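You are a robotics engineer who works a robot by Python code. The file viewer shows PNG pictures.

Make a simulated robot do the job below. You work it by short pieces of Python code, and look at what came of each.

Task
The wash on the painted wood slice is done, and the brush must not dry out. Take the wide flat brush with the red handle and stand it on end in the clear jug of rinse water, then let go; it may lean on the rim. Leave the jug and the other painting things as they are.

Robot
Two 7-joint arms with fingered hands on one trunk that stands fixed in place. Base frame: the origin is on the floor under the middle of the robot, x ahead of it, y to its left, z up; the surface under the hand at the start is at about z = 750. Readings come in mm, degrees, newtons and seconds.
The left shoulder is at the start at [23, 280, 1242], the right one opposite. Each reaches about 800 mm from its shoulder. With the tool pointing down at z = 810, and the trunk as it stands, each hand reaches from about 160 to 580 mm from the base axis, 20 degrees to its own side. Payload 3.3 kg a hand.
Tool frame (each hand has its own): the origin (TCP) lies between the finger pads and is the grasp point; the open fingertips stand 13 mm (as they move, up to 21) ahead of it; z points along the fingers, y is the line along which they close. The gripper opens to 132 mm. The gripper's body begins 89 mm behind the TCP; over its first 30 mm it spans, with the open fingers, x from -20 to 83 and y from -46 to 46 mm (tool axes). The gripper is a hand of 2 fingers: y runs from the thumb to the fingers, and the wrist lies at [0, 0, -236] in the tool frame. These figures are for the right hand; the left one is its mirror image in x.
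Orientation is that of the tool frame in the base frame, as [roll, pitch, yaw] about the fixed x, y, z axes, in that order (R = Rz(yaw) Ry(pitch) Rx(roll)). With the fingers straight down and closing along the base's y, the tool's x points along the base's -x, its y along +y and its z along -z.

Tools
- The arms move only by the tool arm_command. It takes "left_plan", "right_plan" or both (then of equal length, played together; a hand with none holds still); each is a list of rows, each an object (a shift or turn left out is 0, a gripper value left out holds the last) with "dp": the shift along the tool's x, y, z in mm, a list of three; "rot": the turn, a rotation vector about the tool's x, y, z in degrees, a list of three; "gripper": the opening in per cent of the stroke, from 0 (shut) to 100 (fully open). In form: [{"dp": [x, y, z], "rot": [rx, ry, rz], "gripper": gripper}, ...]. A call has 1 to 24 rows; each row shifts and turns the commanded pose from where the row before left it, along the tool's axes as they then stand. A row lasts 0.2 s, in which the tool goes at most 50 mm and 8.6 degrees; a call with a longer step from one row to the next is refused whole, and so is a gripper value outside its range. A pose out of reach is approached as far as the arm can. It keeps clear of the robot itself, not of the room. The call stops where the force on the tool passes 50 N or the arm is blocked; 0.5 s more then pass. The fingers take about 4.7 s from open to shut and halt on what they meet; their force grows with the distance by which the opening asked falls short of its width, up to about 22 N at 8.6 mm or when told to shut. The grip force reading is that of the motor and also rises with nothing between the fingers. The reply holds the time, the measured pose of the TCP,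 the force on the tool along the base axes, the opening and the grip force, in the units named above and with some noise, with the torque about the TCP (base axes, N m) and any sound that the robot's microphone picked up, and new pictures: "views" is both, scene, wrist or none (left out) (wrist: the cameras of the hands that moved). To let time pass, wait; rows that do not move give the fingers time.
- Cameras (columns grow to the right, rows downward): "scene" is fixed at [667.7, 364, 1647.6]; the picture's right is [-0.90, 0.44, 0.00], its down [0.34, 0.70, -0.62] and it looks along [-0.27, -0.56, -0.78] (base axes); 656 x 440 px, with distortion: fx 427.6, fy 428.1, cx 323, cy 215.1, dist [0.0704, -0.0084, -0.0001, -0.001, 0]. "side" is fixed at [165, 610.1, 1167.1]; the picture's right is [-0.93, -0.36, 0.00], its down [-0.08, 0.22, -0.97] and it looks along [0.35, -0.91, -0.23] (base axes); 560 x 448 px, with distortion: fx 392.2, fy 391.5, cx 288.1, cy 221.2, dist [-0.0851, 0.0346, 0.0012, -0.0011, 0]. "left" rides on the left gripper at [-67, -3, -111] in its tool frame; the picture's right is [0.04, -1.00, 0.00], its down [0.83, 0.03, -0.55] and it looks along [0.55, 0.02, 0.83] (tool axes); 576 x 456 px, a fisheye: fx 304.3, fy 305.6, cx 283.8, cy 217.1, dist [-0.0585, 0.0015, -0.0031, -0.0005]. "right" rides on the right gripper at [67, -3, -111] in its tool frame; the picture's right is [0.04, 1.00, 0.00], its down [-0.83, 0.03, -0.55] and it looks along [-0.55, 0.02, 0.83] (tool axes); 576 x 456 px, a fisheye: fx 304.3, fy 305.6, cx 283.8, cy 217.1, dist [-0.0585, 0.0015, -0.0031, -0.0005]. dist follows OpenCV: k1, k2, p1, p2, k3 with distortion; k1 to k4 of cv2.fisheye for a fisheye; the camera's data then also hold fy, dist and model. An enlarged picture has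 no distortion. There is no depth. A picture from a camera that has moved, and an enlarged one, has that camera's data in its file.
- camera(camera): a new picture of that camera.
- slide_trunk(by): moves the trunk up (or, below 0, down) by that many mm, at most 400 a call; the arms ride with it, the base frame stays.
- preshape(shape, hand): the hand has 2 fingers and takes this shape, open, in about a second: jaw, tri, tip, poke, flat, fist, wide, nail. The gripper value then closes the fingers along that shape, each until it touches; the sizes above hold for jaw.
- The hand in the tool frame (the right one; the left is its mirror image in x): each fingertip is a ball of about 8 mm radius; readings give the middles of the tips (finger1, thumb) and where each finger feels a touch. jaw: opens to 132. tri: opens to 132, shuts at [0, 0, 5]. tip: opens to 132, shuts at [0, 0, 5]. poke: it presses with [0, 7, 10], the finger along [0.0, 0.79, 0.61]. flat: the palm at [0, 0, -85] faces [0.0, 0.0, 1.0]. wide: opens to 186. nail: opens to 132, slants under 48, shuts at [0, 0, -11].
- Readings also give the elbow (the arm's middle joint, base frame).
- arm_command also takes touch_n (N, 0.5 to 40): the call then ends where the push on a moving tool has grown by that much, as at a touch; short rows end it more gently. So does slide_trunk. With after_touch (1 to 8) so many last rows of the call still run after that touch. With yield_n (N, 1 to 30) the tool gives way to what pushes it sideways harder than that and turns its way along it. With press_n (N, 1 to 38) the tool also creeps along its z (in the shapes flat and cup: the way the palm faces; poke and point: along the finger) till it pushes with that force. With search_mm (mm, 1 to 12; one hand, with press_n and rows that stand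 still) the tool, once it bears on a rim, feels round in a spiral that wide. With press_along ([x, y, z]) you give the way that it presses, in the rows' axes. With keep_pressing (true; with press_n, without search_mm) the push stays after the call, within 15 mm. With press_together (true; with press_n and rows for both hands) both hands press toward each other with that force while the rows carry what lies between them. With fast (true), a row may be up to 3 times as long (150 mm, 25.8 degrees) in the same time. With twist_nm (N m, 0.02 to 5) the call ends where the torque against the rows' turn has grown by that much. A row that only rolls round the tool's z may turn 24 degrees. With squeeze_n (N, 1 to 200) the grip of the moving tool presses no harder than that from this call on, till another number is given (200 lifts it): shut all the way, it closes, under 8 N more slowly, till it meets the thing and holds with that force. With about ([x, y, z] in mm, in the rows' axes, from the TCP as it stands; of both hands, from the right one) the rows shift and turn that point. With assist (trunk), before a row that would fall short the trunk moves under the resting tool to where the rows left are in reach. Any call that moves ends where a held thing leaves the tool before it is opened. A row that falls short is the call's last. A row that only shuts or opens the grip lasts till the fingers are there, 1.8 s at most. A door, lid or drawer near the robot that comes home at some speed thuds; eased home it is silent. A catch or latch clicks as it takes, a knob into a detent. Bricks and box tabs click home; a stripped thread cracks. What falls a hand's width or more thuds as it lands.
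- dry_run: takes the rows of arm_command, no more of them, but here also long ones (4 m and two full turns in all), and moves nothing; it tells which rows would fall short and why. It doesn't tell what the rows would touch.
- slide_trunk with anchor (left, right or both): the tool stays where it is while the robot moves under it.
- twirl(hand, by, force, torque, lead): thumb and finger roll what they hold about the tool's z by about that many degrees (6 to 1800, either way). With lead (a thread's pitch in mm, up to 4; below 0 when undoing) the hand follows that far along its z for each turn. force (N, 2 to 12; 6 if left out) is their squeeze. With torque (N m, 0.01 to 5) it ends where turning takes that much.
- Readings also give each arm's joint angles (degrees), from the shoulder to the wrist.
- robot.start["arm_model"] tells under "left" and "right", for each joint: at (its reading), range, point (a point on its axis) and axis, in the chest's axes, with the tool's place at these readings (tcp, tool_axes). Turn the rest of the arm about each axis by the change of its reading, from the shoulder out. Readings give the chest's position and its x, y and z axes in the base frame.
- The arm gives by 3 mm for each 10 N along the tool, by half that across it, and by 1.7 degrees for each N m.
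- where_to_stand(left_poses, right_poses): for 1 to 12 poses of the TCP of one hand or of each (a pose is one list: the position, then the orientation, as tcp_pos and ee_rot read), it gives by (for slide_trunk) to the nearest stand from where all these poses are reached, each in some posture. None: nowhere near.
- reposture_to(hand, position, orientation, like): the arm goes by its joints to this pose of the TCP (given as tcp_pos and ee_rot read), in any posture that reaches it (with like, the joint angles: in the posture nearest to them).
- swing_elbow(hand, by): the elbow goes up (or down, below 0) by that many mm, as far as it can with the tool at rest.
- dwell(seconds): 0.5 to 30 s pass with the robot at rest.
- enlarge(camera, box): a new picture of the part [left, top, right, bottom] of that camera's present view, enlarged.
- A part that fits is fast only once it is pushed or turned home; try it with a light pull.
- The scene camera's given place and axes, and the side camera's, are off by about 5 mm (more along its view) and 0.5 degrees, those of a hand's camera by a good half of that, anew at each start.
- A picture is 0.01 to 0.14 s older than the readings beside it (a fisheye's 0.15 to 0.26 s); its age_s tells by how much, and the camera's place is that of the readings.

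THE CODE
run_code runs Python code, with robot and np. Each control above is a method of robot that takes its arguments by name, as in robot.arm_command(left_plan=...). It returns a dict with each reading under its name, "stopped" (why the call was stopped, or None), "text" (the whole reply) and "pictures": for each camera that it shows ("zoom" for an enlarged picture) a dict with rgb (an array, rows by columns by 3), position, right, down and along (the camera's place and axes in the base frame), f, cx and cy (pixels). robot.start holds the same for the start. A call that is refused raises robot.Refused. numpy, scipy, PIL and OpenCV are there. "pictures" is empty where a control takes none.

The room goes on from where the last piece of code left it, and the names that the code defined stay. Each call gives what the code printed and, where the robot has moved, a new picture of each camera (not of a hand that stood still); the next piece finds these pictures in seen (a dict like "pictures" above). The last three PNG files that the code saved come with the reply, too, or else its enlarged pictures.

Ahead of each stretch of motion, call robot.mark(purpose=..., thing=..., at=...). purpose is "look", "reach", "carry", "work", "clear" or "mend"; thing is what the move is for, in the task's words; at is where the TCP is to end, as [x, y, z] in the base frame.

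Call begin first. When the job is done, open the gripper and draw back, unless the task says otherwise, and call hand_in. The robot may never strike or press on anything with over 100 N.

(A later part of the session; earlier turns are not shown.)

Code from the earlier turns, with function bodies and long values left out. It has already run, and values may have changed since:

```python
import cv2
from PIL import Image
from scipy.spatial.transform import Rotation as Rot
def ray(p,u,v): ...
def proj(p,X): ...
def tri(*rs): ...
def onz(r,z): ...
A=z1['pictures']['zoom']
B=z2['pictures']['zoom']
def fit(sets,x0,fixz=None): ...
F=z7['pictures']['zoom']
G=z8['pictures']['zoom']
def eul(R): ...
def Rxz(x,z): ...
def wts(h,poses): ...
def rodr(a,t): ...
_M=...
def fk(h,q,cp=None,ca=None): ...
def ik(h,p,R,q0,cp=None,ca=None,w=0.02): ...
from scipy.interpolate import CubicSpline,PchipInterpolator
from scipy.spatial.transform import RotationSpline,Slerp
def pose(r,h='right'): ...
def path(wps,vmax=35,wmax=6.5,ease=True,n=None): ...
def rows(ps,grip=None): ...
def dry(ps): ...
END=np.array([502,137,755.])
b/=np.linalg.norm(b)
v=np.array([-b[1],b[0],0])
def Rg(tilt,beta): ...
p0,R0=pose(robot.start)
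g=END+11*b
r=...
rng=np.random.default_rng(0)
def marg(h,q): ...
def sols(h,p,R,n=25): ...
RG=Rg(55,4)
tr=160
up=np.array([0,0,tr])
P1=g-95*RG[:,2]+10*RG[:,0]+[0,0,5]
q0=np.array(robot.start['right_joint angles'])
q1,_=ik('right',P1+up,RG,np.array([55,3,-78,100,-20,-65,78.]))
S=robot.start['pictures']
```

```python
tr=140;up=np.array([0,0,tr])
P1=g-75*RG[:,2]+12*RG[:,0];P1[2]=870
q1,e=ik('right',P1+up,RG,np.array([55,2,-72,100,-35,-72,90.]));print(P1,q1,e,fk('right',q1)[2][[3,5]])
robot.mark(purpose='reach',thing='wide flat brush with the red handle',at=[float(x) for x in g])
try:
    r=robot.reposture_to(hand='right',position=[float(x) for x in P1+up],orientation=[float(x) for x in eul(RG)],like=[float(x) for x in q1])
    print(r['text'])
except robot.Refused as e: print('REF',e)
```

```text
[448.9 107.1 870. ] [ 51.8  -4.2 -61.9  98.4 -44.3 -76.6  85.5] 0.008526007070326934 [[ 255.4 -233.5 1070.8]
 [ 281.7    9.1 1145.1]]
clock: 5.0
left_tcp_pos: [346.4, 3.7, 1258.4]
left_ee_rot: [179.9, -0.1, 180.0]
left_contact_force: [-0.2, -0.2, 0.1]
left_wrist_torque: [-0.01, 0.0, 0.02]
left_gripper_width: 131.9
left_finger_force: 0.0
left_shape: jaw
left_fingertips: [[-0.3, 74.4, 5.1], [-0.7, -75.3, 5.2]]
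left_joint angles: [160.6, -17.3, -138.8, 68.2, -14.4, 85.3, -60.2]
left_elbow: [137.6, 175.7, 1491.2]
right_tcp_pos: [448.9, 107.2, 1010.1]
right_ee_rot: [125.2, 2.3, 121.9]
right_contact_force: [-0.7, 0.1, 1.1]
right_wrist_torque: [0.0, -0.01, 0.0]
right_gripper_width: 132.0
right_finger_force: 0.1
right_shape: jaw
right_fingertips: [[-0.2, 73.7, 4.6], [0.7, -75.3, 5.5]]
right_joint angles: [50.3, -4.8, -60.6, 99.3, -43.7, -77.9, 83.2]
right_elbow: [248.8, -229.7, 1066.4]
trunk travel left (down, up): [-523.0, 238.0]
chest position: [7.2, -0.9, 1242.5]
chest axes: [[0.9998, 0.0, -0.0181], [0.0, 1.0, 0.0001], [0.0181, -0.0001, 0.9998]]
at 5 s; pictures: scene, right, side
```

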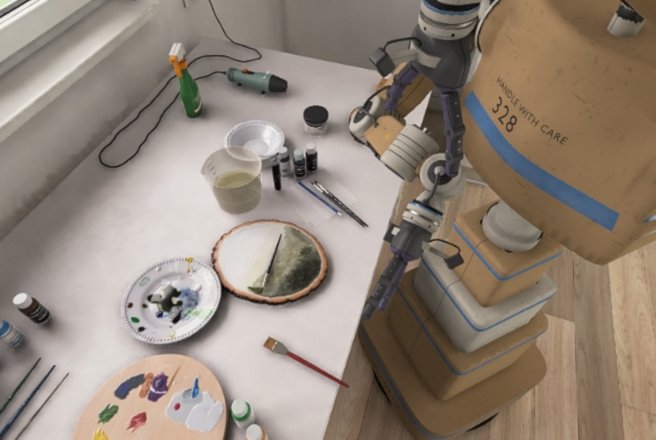

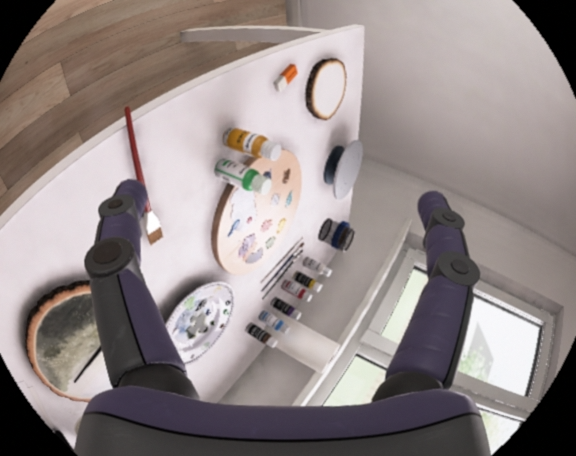

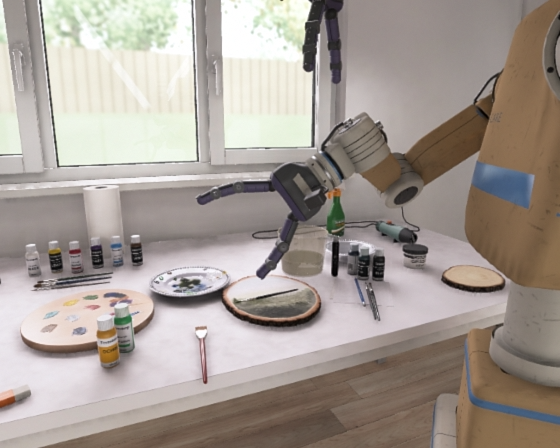

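```python
def show(r):
    print({k:r[k] for k in r if k in('stopped','clock','chest position') or (k.startswith('right') and k!='right_shape') or 'sound' in k})
H1=robot.enlarge(camera='right',box=[70,95,220,250])['pictures']['zoom']
p,R=pose(r)
print(dry([(p,R),(g-40*RG[:,2]+up,RG),(g+up,RG)])['text'])
r=robot.slide_trunk(by=-tr);show(r)
H2=robot.enlarge(camera='right',box=[110,90,290,330])['pictures']['zoom']
```

```text
every row is in reach
right fingertips at the last pose, as now bent (base frame): [[547.0, 155.0, 953.0], [478.0, 106.0, 831.0]]
{'stopped': None, 'clock': 7.3, 'right_tcp_pos': [449.1, 106.4, 870.2], 'right_ee_rot': [125.0, 2.2, 122.0], 'right_contact_force': [0.7, 0.4, 0.1], 'right_wrist_torque': [-0.02, 0.0, 0.04], 'right_gripper_width': 132.0, 'right_finger_force': 0.1, 'right_fingertips': [[-0.2, 73.7, 4.6], [0.7, -75.3, 5.5]], 'right_joint angles': [45.6, -4.4, -63.1, 103.5, -12.4, -81.5, 52.2], 'right_elbow': [236.5, -232.9, 897.6], 'chest position': [16.0, 0.5, 1102.0]}
at 7 s; pictures: scene, right, left, side, 076_zoom.png, 079_zoom.png
```

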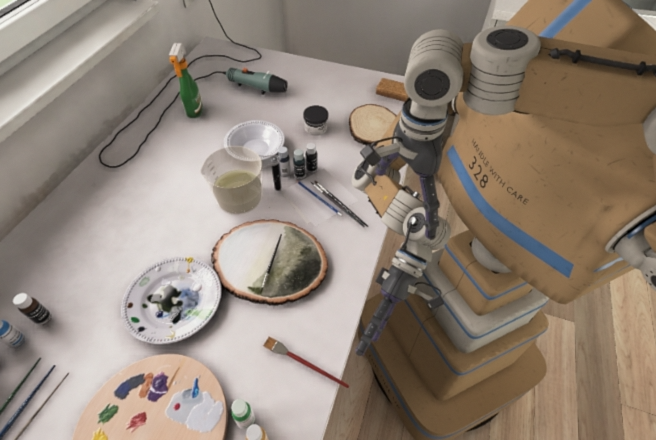

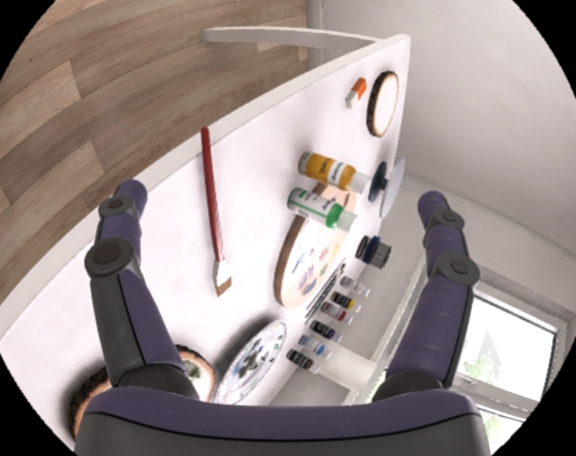

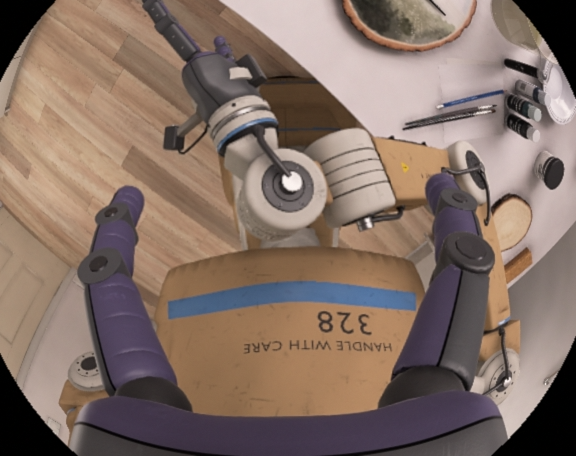

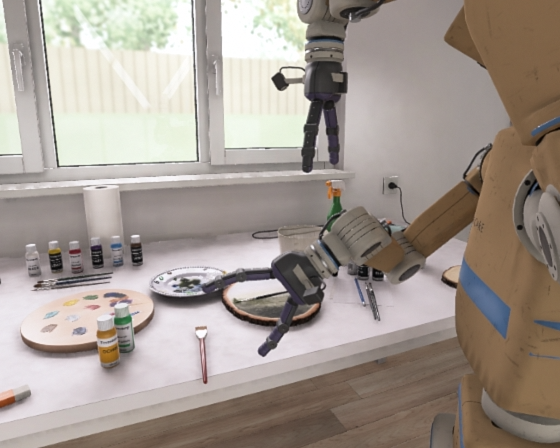

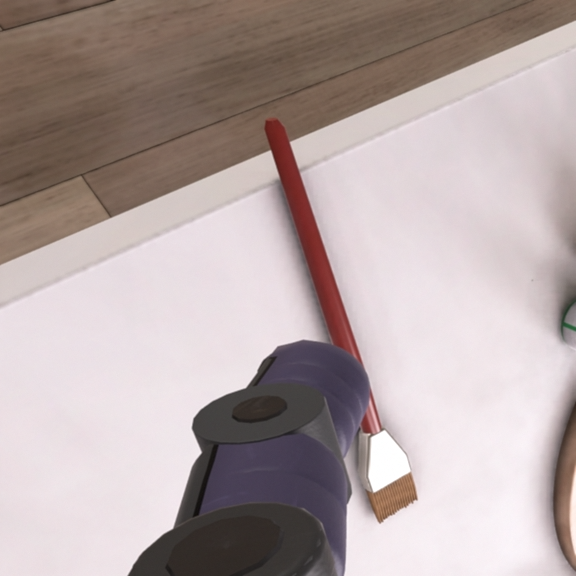

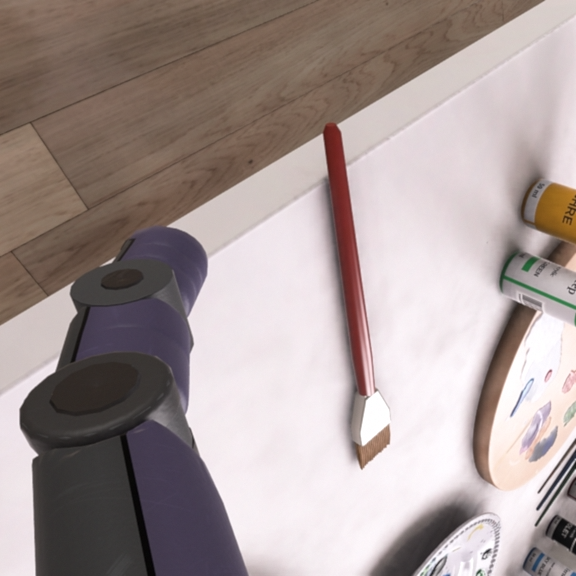

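```python
print('end',tri(ray(H1,271,120),ray(H2,331,125)),tri(ray(H1,271,120),ray(H2,331,125),ray(F,467,209)),tri(ray(H1,271,120),ray(H2,331,125),ray(F,467,209),ray(G,202,136),ray(A,522,355),ray(B,258,382)))
print('neck',tri(ray(H1,372,431),ray(H2,366,394)),tri(ray(H1,372,431),ray(H2,366,394),ray(F,156,351)))
print('tipR',tri(ray(H1,380,522),ray(H2,362,469),ray(F,43,386)),'tipL',tri(ray(H1,417,498),ray(H2,390,442),ray(F,54,416)))
for P,pts in [(H1,[(0,307),(575,46)]),(H2,[(0,396),(575,13)]),(F,[(316,0),(535,575)])]:
    for u in pts:
        X=onz(ray(P,*u),750);print(X,X[0]-X[1])
z=robot.enlarge(camera='side',box=[190,230,340,390]);SD=z['pictures']['zoom']
z=robot.enlarge(camera='scene',box=[310,260,450,400]);SC=z['pictures']['zoom']
p,R=pose(r)
for t in r['right_fingertips']: print(proj(SD,p+R@np.array(t)),proj(SC,p+R@np.array(t)),proj(H2,p+R@np.array(t)))
```

```text
end (array([497.3, 132.5, 759.8]), [0.4, 0.4]) (array([500.2, 132.7, 755.9]), [0.8, 0.8, 0.3]) (array([501.8, 135.2, 752.9]), [2.8, 2.3, 0.6, 3.8, 4.8, 3.5])
neck (array([582.7,  14.7, 757.6]), [0.2, 0.2]) (array([582.4,  14.7, 757.5]), [0.3, 0.5, 0.6])
tipR (array([606.7, -35.7, 755.7]), [0.3, 1.0, 0.7]) tipL (array([625.6, -21.8, 755.2]), [0.6, 1.3, 0.8])
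[441.4  42.1 750. ] 399.24439473588274
[631.2 231.6 750. ] 399.6117149867589
[422.5  22.1 750. ] 400.4488846997791
[658.5 258.7 750. ] 399.86742719715113
[413.2  13.6 750. ] 399.60654944284744
[731.  330.3 750. ] 400.73465037227214
[[118.7 157.4]] [[259.7 275.2]] [[803.  284.8]]
[[271.1 333. ]] [[306.6 237.5]] [[155.2 256.7]]
at 7 s; pictures: 081_zoom.png, 082_zoom.png
```

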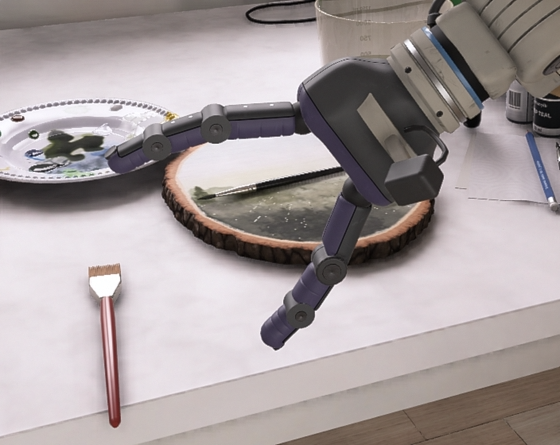

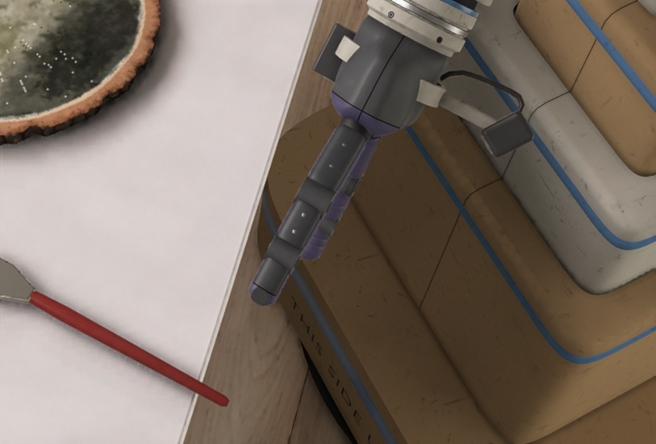

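```python
END=np.array([499.5,132.7,755.5]);TIP=np.array([616,-28.7,755.5])
b=(TIP-END)/np.linalg.norm(TIP-END);v=np.array([-b[1],b[0],0])
RG=Rg(55,4);g=END+11*b
p,R=pose(r)
print(RG.T@(p-g))
ps=path([(p,R),(g+RG@[6,15,-66],RG),(g+RG@[2,0,-30],RG)],n=17)
print(dry(ps)['text'])
robot.mark(purpose='reach',thing='wide flat brush with the red handle',at=[float(x) for x in g])
r=robot.arm_command(right_plan=rows(ps,24));show(r)
H3=robot.enlarge(camera='right',box=[200,120,370,290])['pictures']['zoom']
SD=robot.enlarge(camera='side',box=[180,320,300,416])['pictures']['zoom']
SC=robot.enlarge(camera='scene',box=[295,325,405,399])['pictures']['zoom']
p,R=pose(r);print(RG.T@(p-g))
for t in r['right_fingertips']: print(proj(SD,p+R@np.array(t)),proj(SC,p+R@np.array(t)),proj(H3,p+R@np.array(t)))
print('END',proj(SD,END),proj(SC,END),proj(H3,END))
```

```text
[  11.3   61.7 -112.9]
every row is in reach
right fingertips at the last pose, as now bent (base frame): [[522.0, 140.0, 830.0], [452.0, 90.0, 708.0]]
{'stopped': None, 'clock': 11.0, 'right_tcp_pos': [483.0, 113.5, 771.7], 'right_ee_rot': [124.9, 2.5, 122.5], 'right_contact_force': [0.1, -0.6, -1.4], 'right_wrist_torque': [-0.02, 0.01, 0.01], 'right_gripper_width': 32.9, 'right_finger_force': 0.0, 'right_fingertips': [[0.0, 24.1, 4.5], [-0.3, -24.0, 4.2]], 'right_joint angles': [50.1, -0.8, -79.5, 85.6, -0.4, -61.2, 57.0], 'right_elbow': [248.2, -247.7, 905.3], "right joints allow a turn about the tool's z of": [60.0, -160.0], 'chest position': [16.3, 0.5, 1101.8]}
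[  3.   -0.8 -29.7]
[[139.1 191.2]] [[312.6 282.3]] [[444.4 268.5]]
[[218.6 271.6]] [[341.8 249.5]] [[100.8 259.1]]
END [[124.8 283.5]] [[315.2 343.1]] [[281.6 140.8]]
at 11 s; pictures: scene, right, side, 085_zoom.png, 086_zoom.png, 087_zoom.png
```

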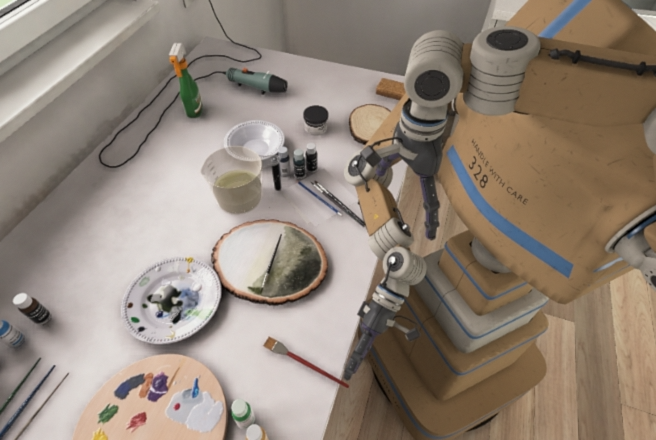

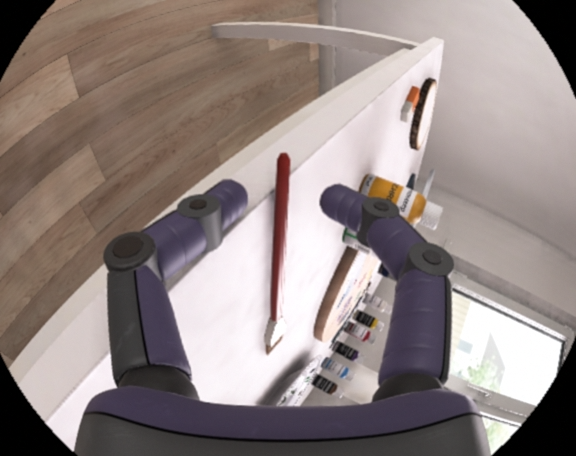

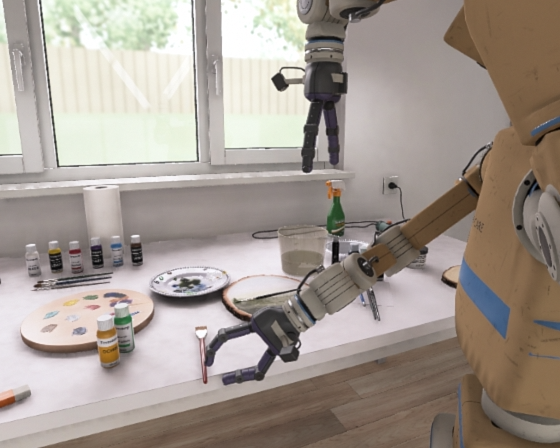

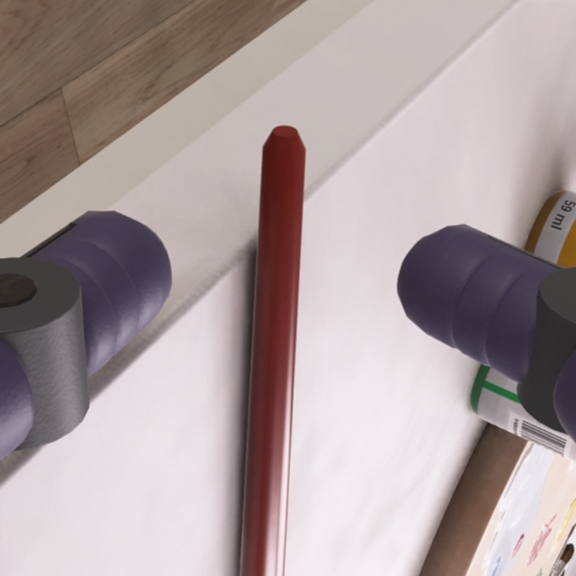

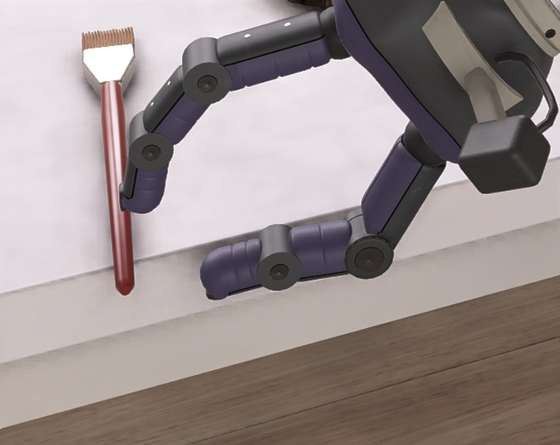

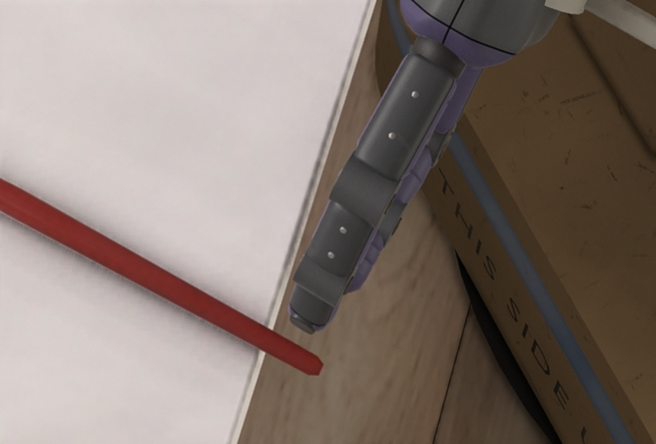

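```python
tips=[p+R@np.array(t) for t in r['right_fingertips']]
def corr(P,obs):
    ds=[]
    for X,u in obs:
        o,d=ray(P,*u);ds.append((X-o)-d*((X-o)@d))
    Q=dict(P);Q['position']=np.array(P['position'])+np.mean(ds,0);return Q,np.mean(ds,0)
H3c,dH=corr(H3,[(tips[0],(457,285)),(tips[1],(113,271))])
SDc,dSD=corr(SD,[(tips[0],(143,193)),(tips[1],(221,273))])
SCc,dSC=corr(SC,[(tips[0],(312,309))])
print(dH,dSD,dSC)
E2,res=tri(ray(H3c,285,131.5),ray(SDc,125,291),ray(SCc,322,369));print(E2,res,R.T@(E2-p))
for P,pts in [(H3c,[(100,392),(250,248),(520,0)]),(SCc,[(377,0),(236,443),(368,0),(226,443)]),(SDc,[(0,294),(455,184)])]:
    for u in pts:
        X=onz(ray(P,*u),749.5);print(X,round(X[0]-X[1],1))
ims=[]
for P in (H3c,SDc,SCc):
    im=P['rgb'].copy()
    for X in tips:
        c=proj(P,X)[0];rad=8*P['f']/((X-P['position'])@P['along'])
        cv2.circle(im,(int(round(c[0])),int(round(c[1]))),int(round(rad)),(0,255,0),1)
    ims.append(im[:440])
Image.fromarray(np.hstack(ims)).save('chk.png')
```

```text
[-1.   1.2 -2.1] [1.2 0.3 0.6] [-3.8 -6.9  2.6]
[497.9 134.8 754.7] [1.0, 1.4, 1.5] [10.7  0.1 29.1]
[482.6  88.9 749.5] 393.7
[508.6 116.1 749.5] 392.6
[583.8 189.9 749.5] 393.9
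[414.5  22.7 749.5] 391.8
[533.4 140.9 749.5] 392.5
[417.6  21.3 749.5] 396.3
[536.4 139.4 749.5] 397.0
[545.9 147.5 749.5] 398.4
[415.   20.8 749.5] 394.2
at 11 s; pictures: chk.png
```

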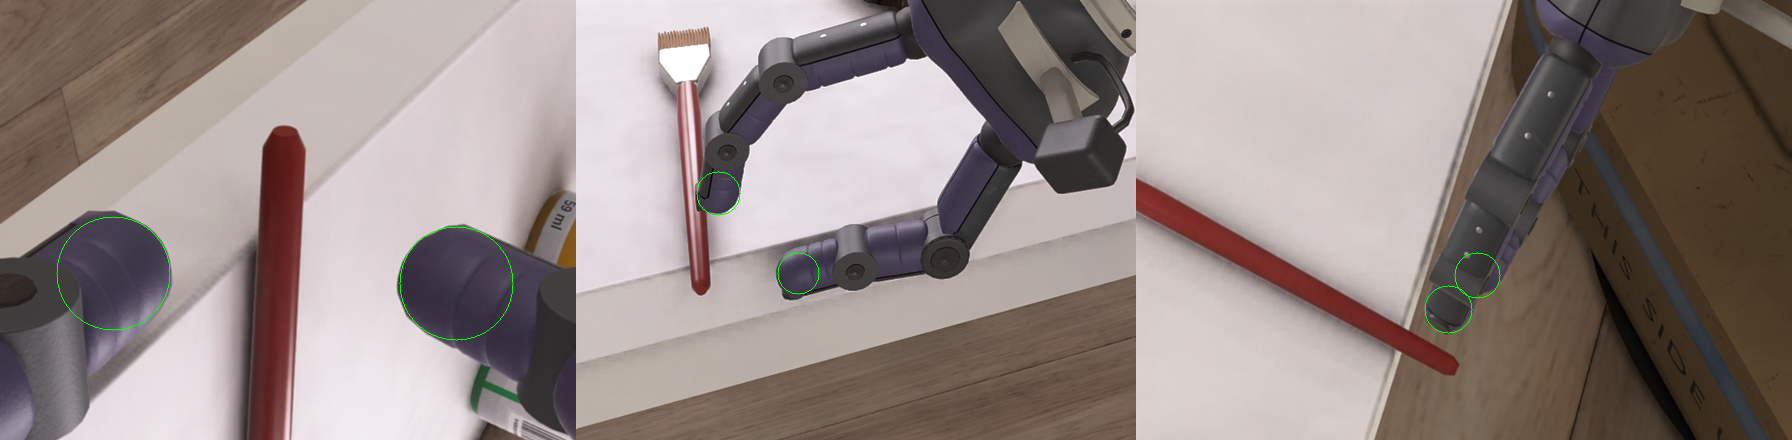

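```python
END=E2.copy()
gp=END+11.5*b+RG@[0,0.7,-3.5]
p,R=pose(r)
ps=path([(p,R),(gp,R)],n=4)
robot.mark(purpose='reach',thing='wide flat brush with the red handle',at=[float(x) for x in gp])
r=robot.arm_command(right_plan=rows(ps,17));show(r)
H4=robot.enlarge(camera='right',box=[200,120,370,290])['pictures']['zoom']
SD=robot.enlarge(camera='side',box=[170,335,264,410])['pictures']['zoom']
SC=robot.enlarge(camera='scene',box=[295,335,405,409])['pictures']['zoom']
p,R=pose(r);print(gp,R.T@(p-gp),'END in tool',R.T@(END-p))
def sh(P,d):
    Q=dict(P);Q['position']=np.array(P['position'])+d;return Q
for X in [p+R@np.array(t) for t in r['right_fingertips']]+[END]: print(proj(sh(H4,dH),X),proj(sh(SD,dSD),X),proj(sh(SC,dSC),X))
```

```text
{'stopped': None, 'clock': 12.2, 'right_tcp_pos': [502.1, 124.7, 757.1], 'right_ee_rot': [124.8, 2.7, 122.5], 'right_contact_force': [-0.1, 0.0, -0.1], 'right_wrist_torque': [0.0, 0.04, -0.01], 'right_gripper_width': 22.1, 'right_finger_force': 0.0, 'right_fingertips': [[0.0, 19.2, 5.0], [0.0, -20.4, 4.7]], 'right_joint angles': [50.6, -4.3, -79.4, 76.4, -0.1, -55.5, 56.6], 'right_elbow': [245.0, -231.7, 911.5], "right joints allow a turn about the tool's z of": [40.0, -140.0], 'chest position': [16.4, 0.7, 1101.8]}
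[502.5 124.2 757.3] [ 0.6 -0.1  0. ] END in tool [10.9 -0.5  2.6]
[[423.9 289.6]] [[171.3 221.9]] [[277.4 319.2]]
[[142.3 281.2]] [[256.  305.4]] [[303.4 288.1]]
[[287.5 223.7]] [[219.9 284.1]] [[321.3 315.2]]
at 12 s; pictures: scene, right, side, 090_zoom.png, 091_zoom.png, 092_zoom.png
```

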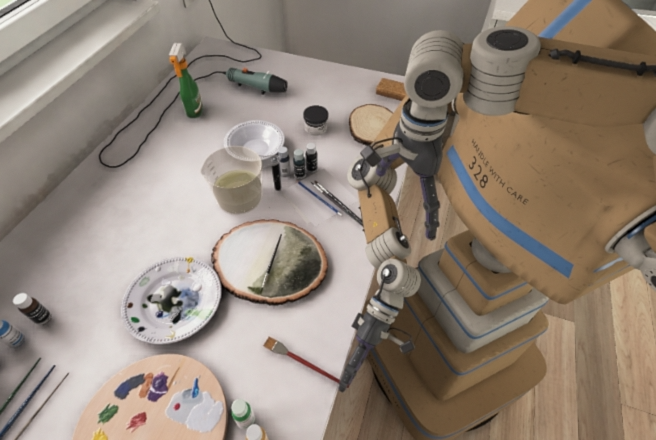

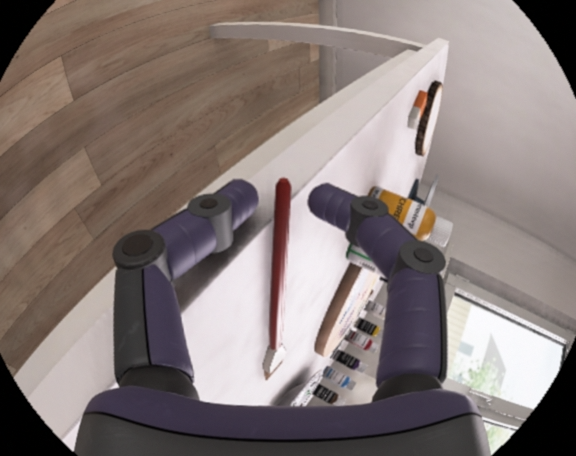

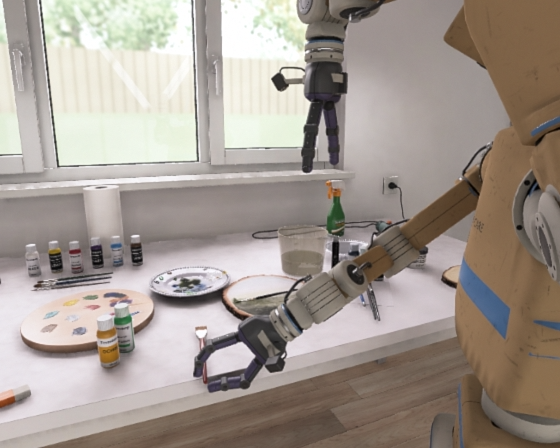

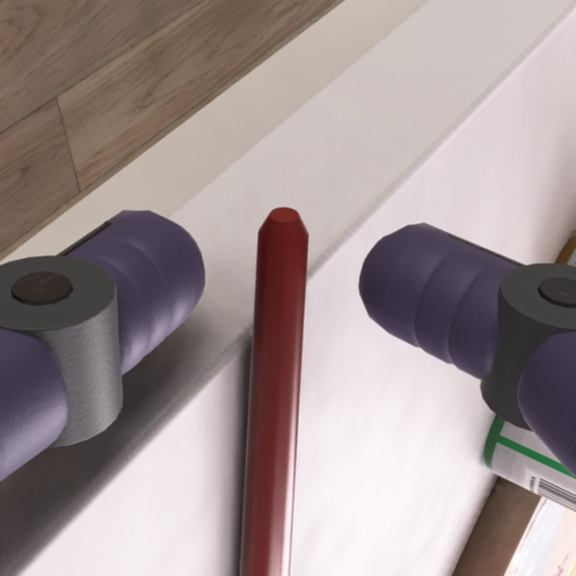

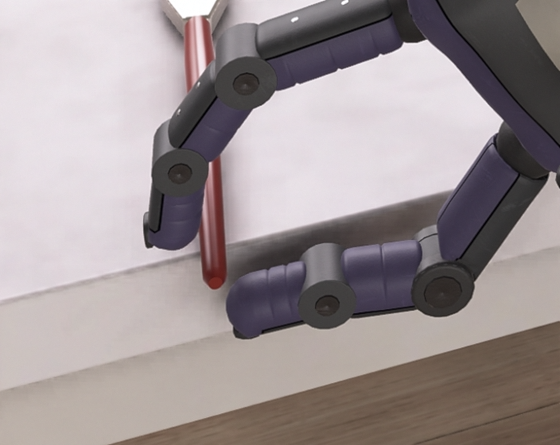

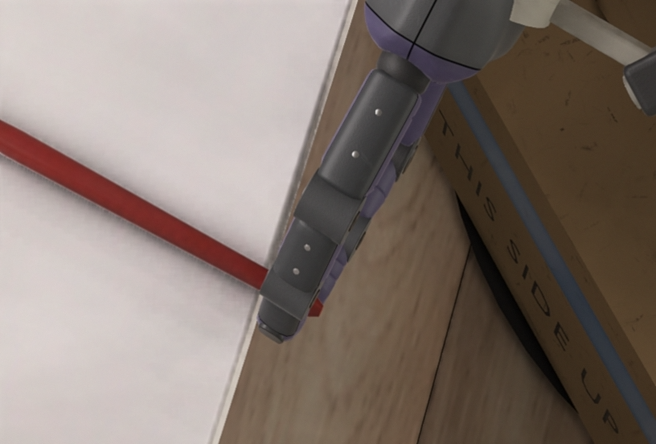

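```python
r=robot.arm_command(right_plan=[{'gripper':0}],squeeze_n=16);show(r)
H5=robot.enlarge(camera='right',box=[200,120,370,290])['pictures']['zoom']
SD=robot.enlarge(camera='side',box=[160,315,280,411])['pictures']['zoom']
SC=robot.enlarge(camera='scene',box=[255,320,385,407])['pictures']['zoom']
```

```text
{'stopped': None, 'clock': 13.7, 'right_tcp_pos': [501.3, 124.9, 756.9], 'right_ee_rot': [124.8, 2.7, 122.5], 'right_contact_force': [-0.8, 0.8, 2.9], 'right_mean force': [-0.27, -0.07, 0.75], 'right_wrist_torque': [0.0, 0.02, 0.01], 'right_gripper_width': 6.6, 'right_finger_force': 16.2, 'right_fingertips': [[0.0, 8.4, 2.8], [-0.2, -2.8, 1.1]], 'right_touch': [[0.6, 5.4, 9.4], [1.3, -2.3, 8.3]], 'right_joint angles': [50.6, -4.2, -79.4, 76.6, -0.1, -55.6, 56.6], 'right_elbow': [251.9, -232.5, 908.5], "right joints allow a turn about the tool's z of": [40.0, -140.0], 'chest position': [16.1, 0.6, 1101.9]}
at 14 s; pictures: scene, right, side, 095_zoom.png, 096_zoom.png, 097_zoom.png
```

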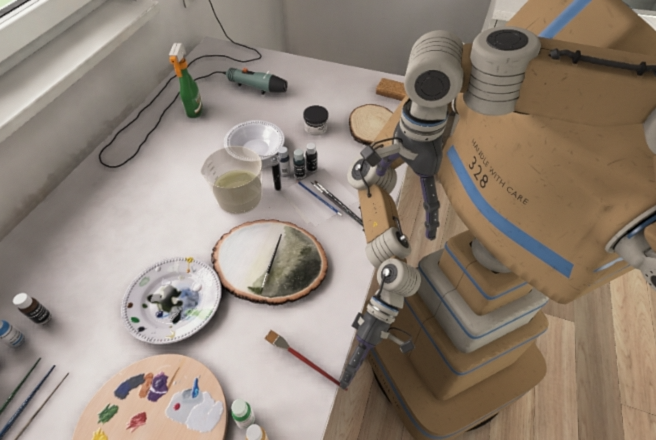

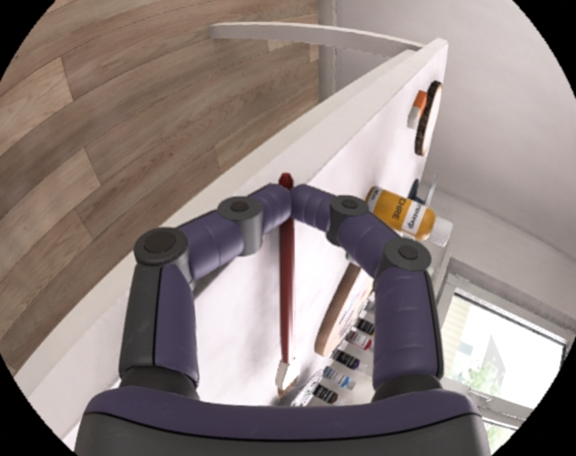

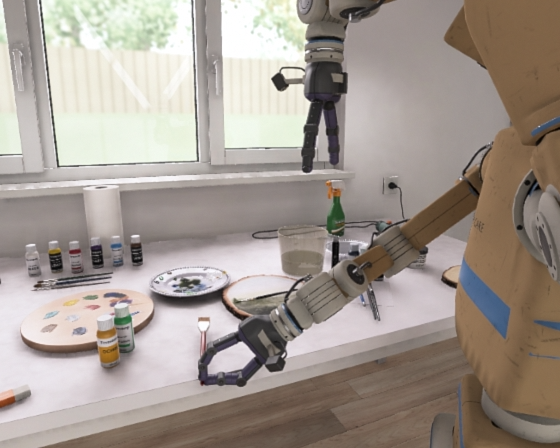

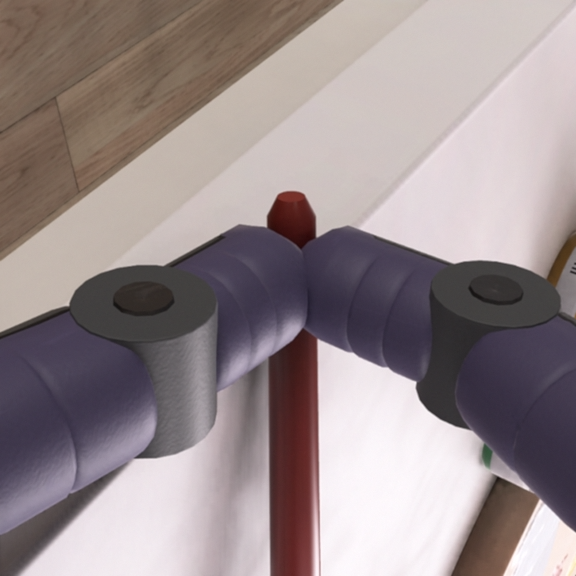

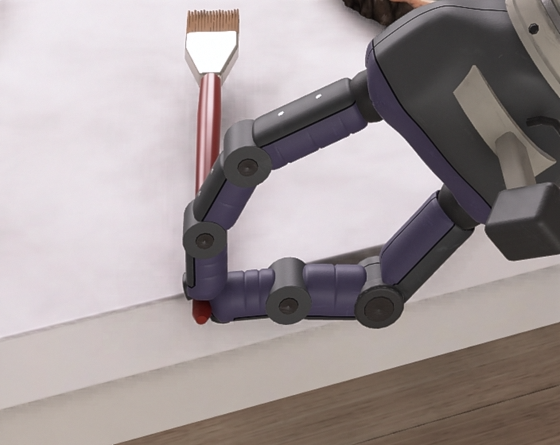

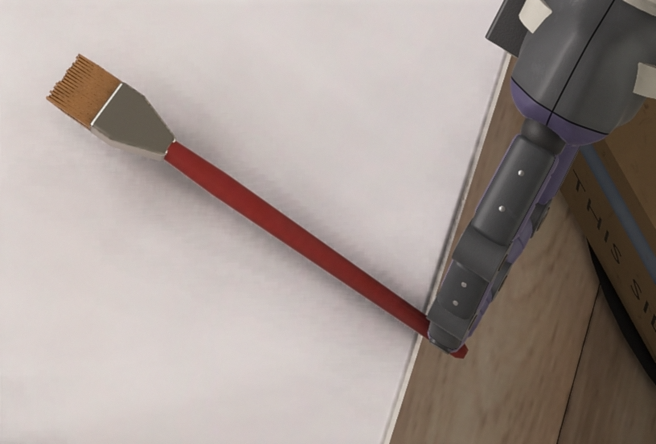

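```python
a=robot.enlarge(camera='side',box=[182,360,232,400])['pictures']['zoom']
c=robot.enlarge(camera='scene',box=[315,363,375,403])['pictures']['zoom']
H6=robot.enlarge(camera='right',box=[170,165,410,405])['pictures']['zoom']
p,R=pose(r)
Ee,res=tri(ray(sh(H5,dH),291,197),ray(sh(SD,dSD),202,320),ray(sh(SC,dSC),466,353));print(Ee,res,R.T@(Ee-p))
Tt,res=tri(ray(sh(SD,dSD),213,12),ray(sh(SC,dSC),63,76));print(Tt,res,R.T@(Tt-p))
print('before',tri(ray(sh(A,dSC),107,128),ray(sh(B,dSD),238,86)))
print(r['text'])
```

```text
[502.9 136.7 751.8] [0.6, 1.4, 1.1] [9.3 0.6 9. ]
[607.1 -31.5 776.5] [1.0, 1.0] [-189.5   11.7   -1.8]
before (array([614.2, -28.4, 754.9]), [0.9, 0.9])
clock: 13.7
left_tcp_pos: [345.5, 2.9, 1117.6]
left_ee_rot: [179.9, -0.1, 180.0]
left_contact_force: [0.4, -0.7, 0.8]
left_mean force: [0.15, 0.18, -0.01]
left_wrist_torque: [0.0, -0.01, 0.01]
left_gripper_width: 131.9
left_finger_force: 0.1
left_shape: jaw
left_fingertips: [[-0.3, 74.4, 5.1], [-0.7, -75.3, 5.2]]
left_joint angles: [164.8, -16.0, -140.3, 71.2, -2.1, 84.4, -49.8]
left_elbow: [143.7, 182.8, 1356.2]
right_tcp_pos: [501.3, 124.9, 756.9]
right_ee_rot: [124.8, 2.7, 122.5]
right_contact_force: [-0.8, 0.8, 2.9]
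right_mean force: [-0.27, -0.07, 0.75]
right_wrist_torque: [0.0, 0.02, 0.01]
right_gripper_width: 6.6
right_finger_force: 16.2
right_shape: jaw
right_fingertips: [[0.0, 8.4, 2.8], [-0.2, -2.8, 1.1]]
right_touch: [[0.6, 5.4, 9.4], [1.3, -2.3, 8.3]]
right_joint angles: [50.6, -4.2, -79.4, 76.6, -0.1, -55.6, 56.6]
right_elbow: [251.9, -232.5, 908.5]
right joints allow a turn about the tool's z of: [40.0, -140.0]
trunk travel left (down, up): [-383.0, 378.0]
chest position: [16.1, 0.6, 1101.9]
chest axes: [[0.998, 0.0, -0.0626], [0.0, 1.0, 0.0001], [0.0626, -0.0001, 0.998]]
at 14 s; pictures: 099_zoom.png, 100_zoom.png, 101_zoom.png
```

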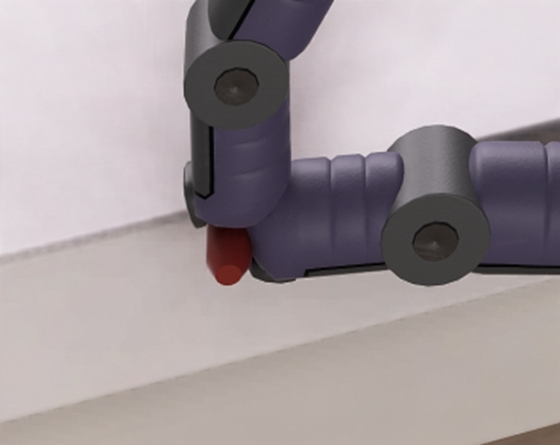

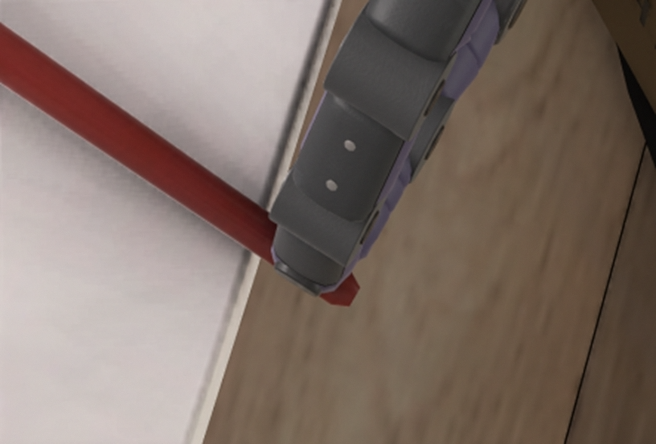

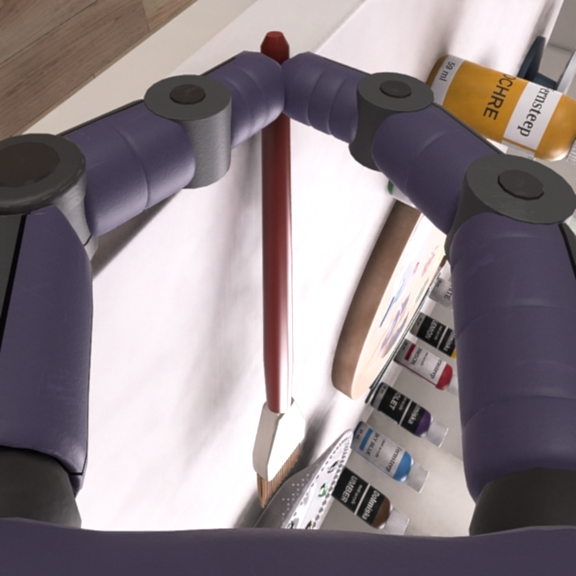

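```python
tips=[p+R@np.array(t) for t in r['right_fingertips']]
tch=[p+R@np.array(t) for t in r['right_touch']]
d=(Tt-Ee)/np.linalg.norm(Tt-Ee);Hc=Ee+9.3*d
ims=[]
for P in (sh(a,dSD),sh(H5,dH),sh(c,dSC)):
    im=P['rgb'].copy()
    for X,rr,col in [(tips[0],8,(0,255,0)),(tips[1],8,(0,255,0)),(tch[0],.5,(255,255,0)),(tch[1],.5,(255,255,0)),(Hc,3.75,(0,255,255))]:
        cc=proj(P,X)[0];rad=rr*P['f']/((X-P['position'])@P['along'])
        cv2.circle(im,(int(round(cc[0])),int(round(cc[1]))),int(round(rad)),col,1)
    cc=proj(P,Hc)[0].astype(int)
    ims.append(cv2.resize(im[cc[1]-130:cc[1]+130,cc[0]-130:cc[0]+130],None,fx=2,fy=2,interpolation=cv2.INTER_CUBIC))
Image.fromarray(np.hstack(ims)).save('chk.png')
```

```text
at 14 s; pictures: chk.png
```

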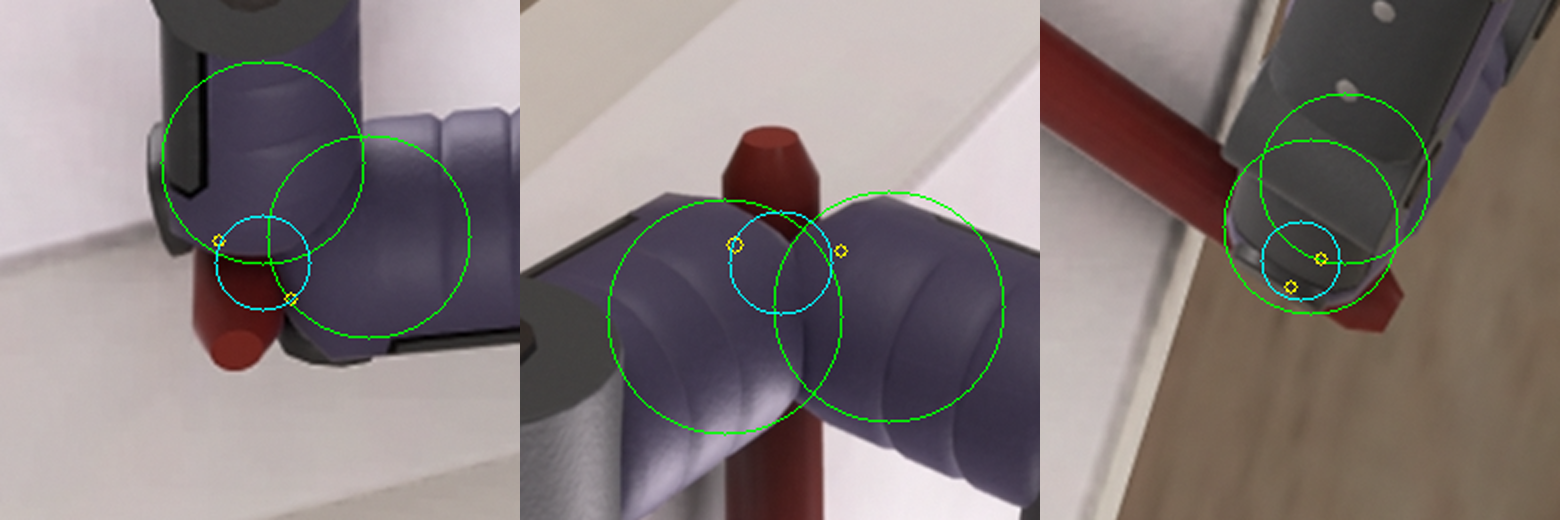

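```python
p,R=pose(r)
robot.mark(purpose='carry',thing='wide flat brush with the red handle',at=[600,-395,935])
ps=path([(p,R),(p+[0,0,30],R)],n=6)
r=robot.arm_command(right_plan=rows(ps));show(r)
H7=robot.enlarge(camera='right',box=[200,120,370,290])['pictures']['zoom']
SD=robot.enlarge(camera='side',box=[160,300,280,396])['pictures']['zoom']
H8=robot.enlarge(camera='right',box=[170,165,410,405])['pictures']['zoom']
```

```text
{'stopped': None, 'clock': 15.2, 'right_tcp_pos': [502.5, 123.3, 787.1], 'right_ee_rot': [124.8, 2.5, 122.5], 'right_contact_force': [-0.4, -0.3, -0.4], 'right_wrist_torque': [0.05, 0.01, 0.0], 'right_gripper_width': 5.3, 'right_finger_force': 15.6, 'right_fingertips': [[0.5, 6.9, 4.9], [-0.4, -4.9, 2.5]], 'right_touch': [[-0.4, 3.9, 9.7], [1.3, -2.2, 8.2]], 'right_joint angles': [50.9, -4.1, -74.5, 80.8, -4.4, -59.9, 56.0], 'right_elbow': [250.7, -232.0, 913.8], "right joints allow a turn about the tool's z of": [40.0, -160.0], 'chest position': [16.4, 0.6, 1101.8]}
at 15 s; pictures: scene, right, side, 103_zoom.png, 104_zoom.png, 105_zoom.png
```

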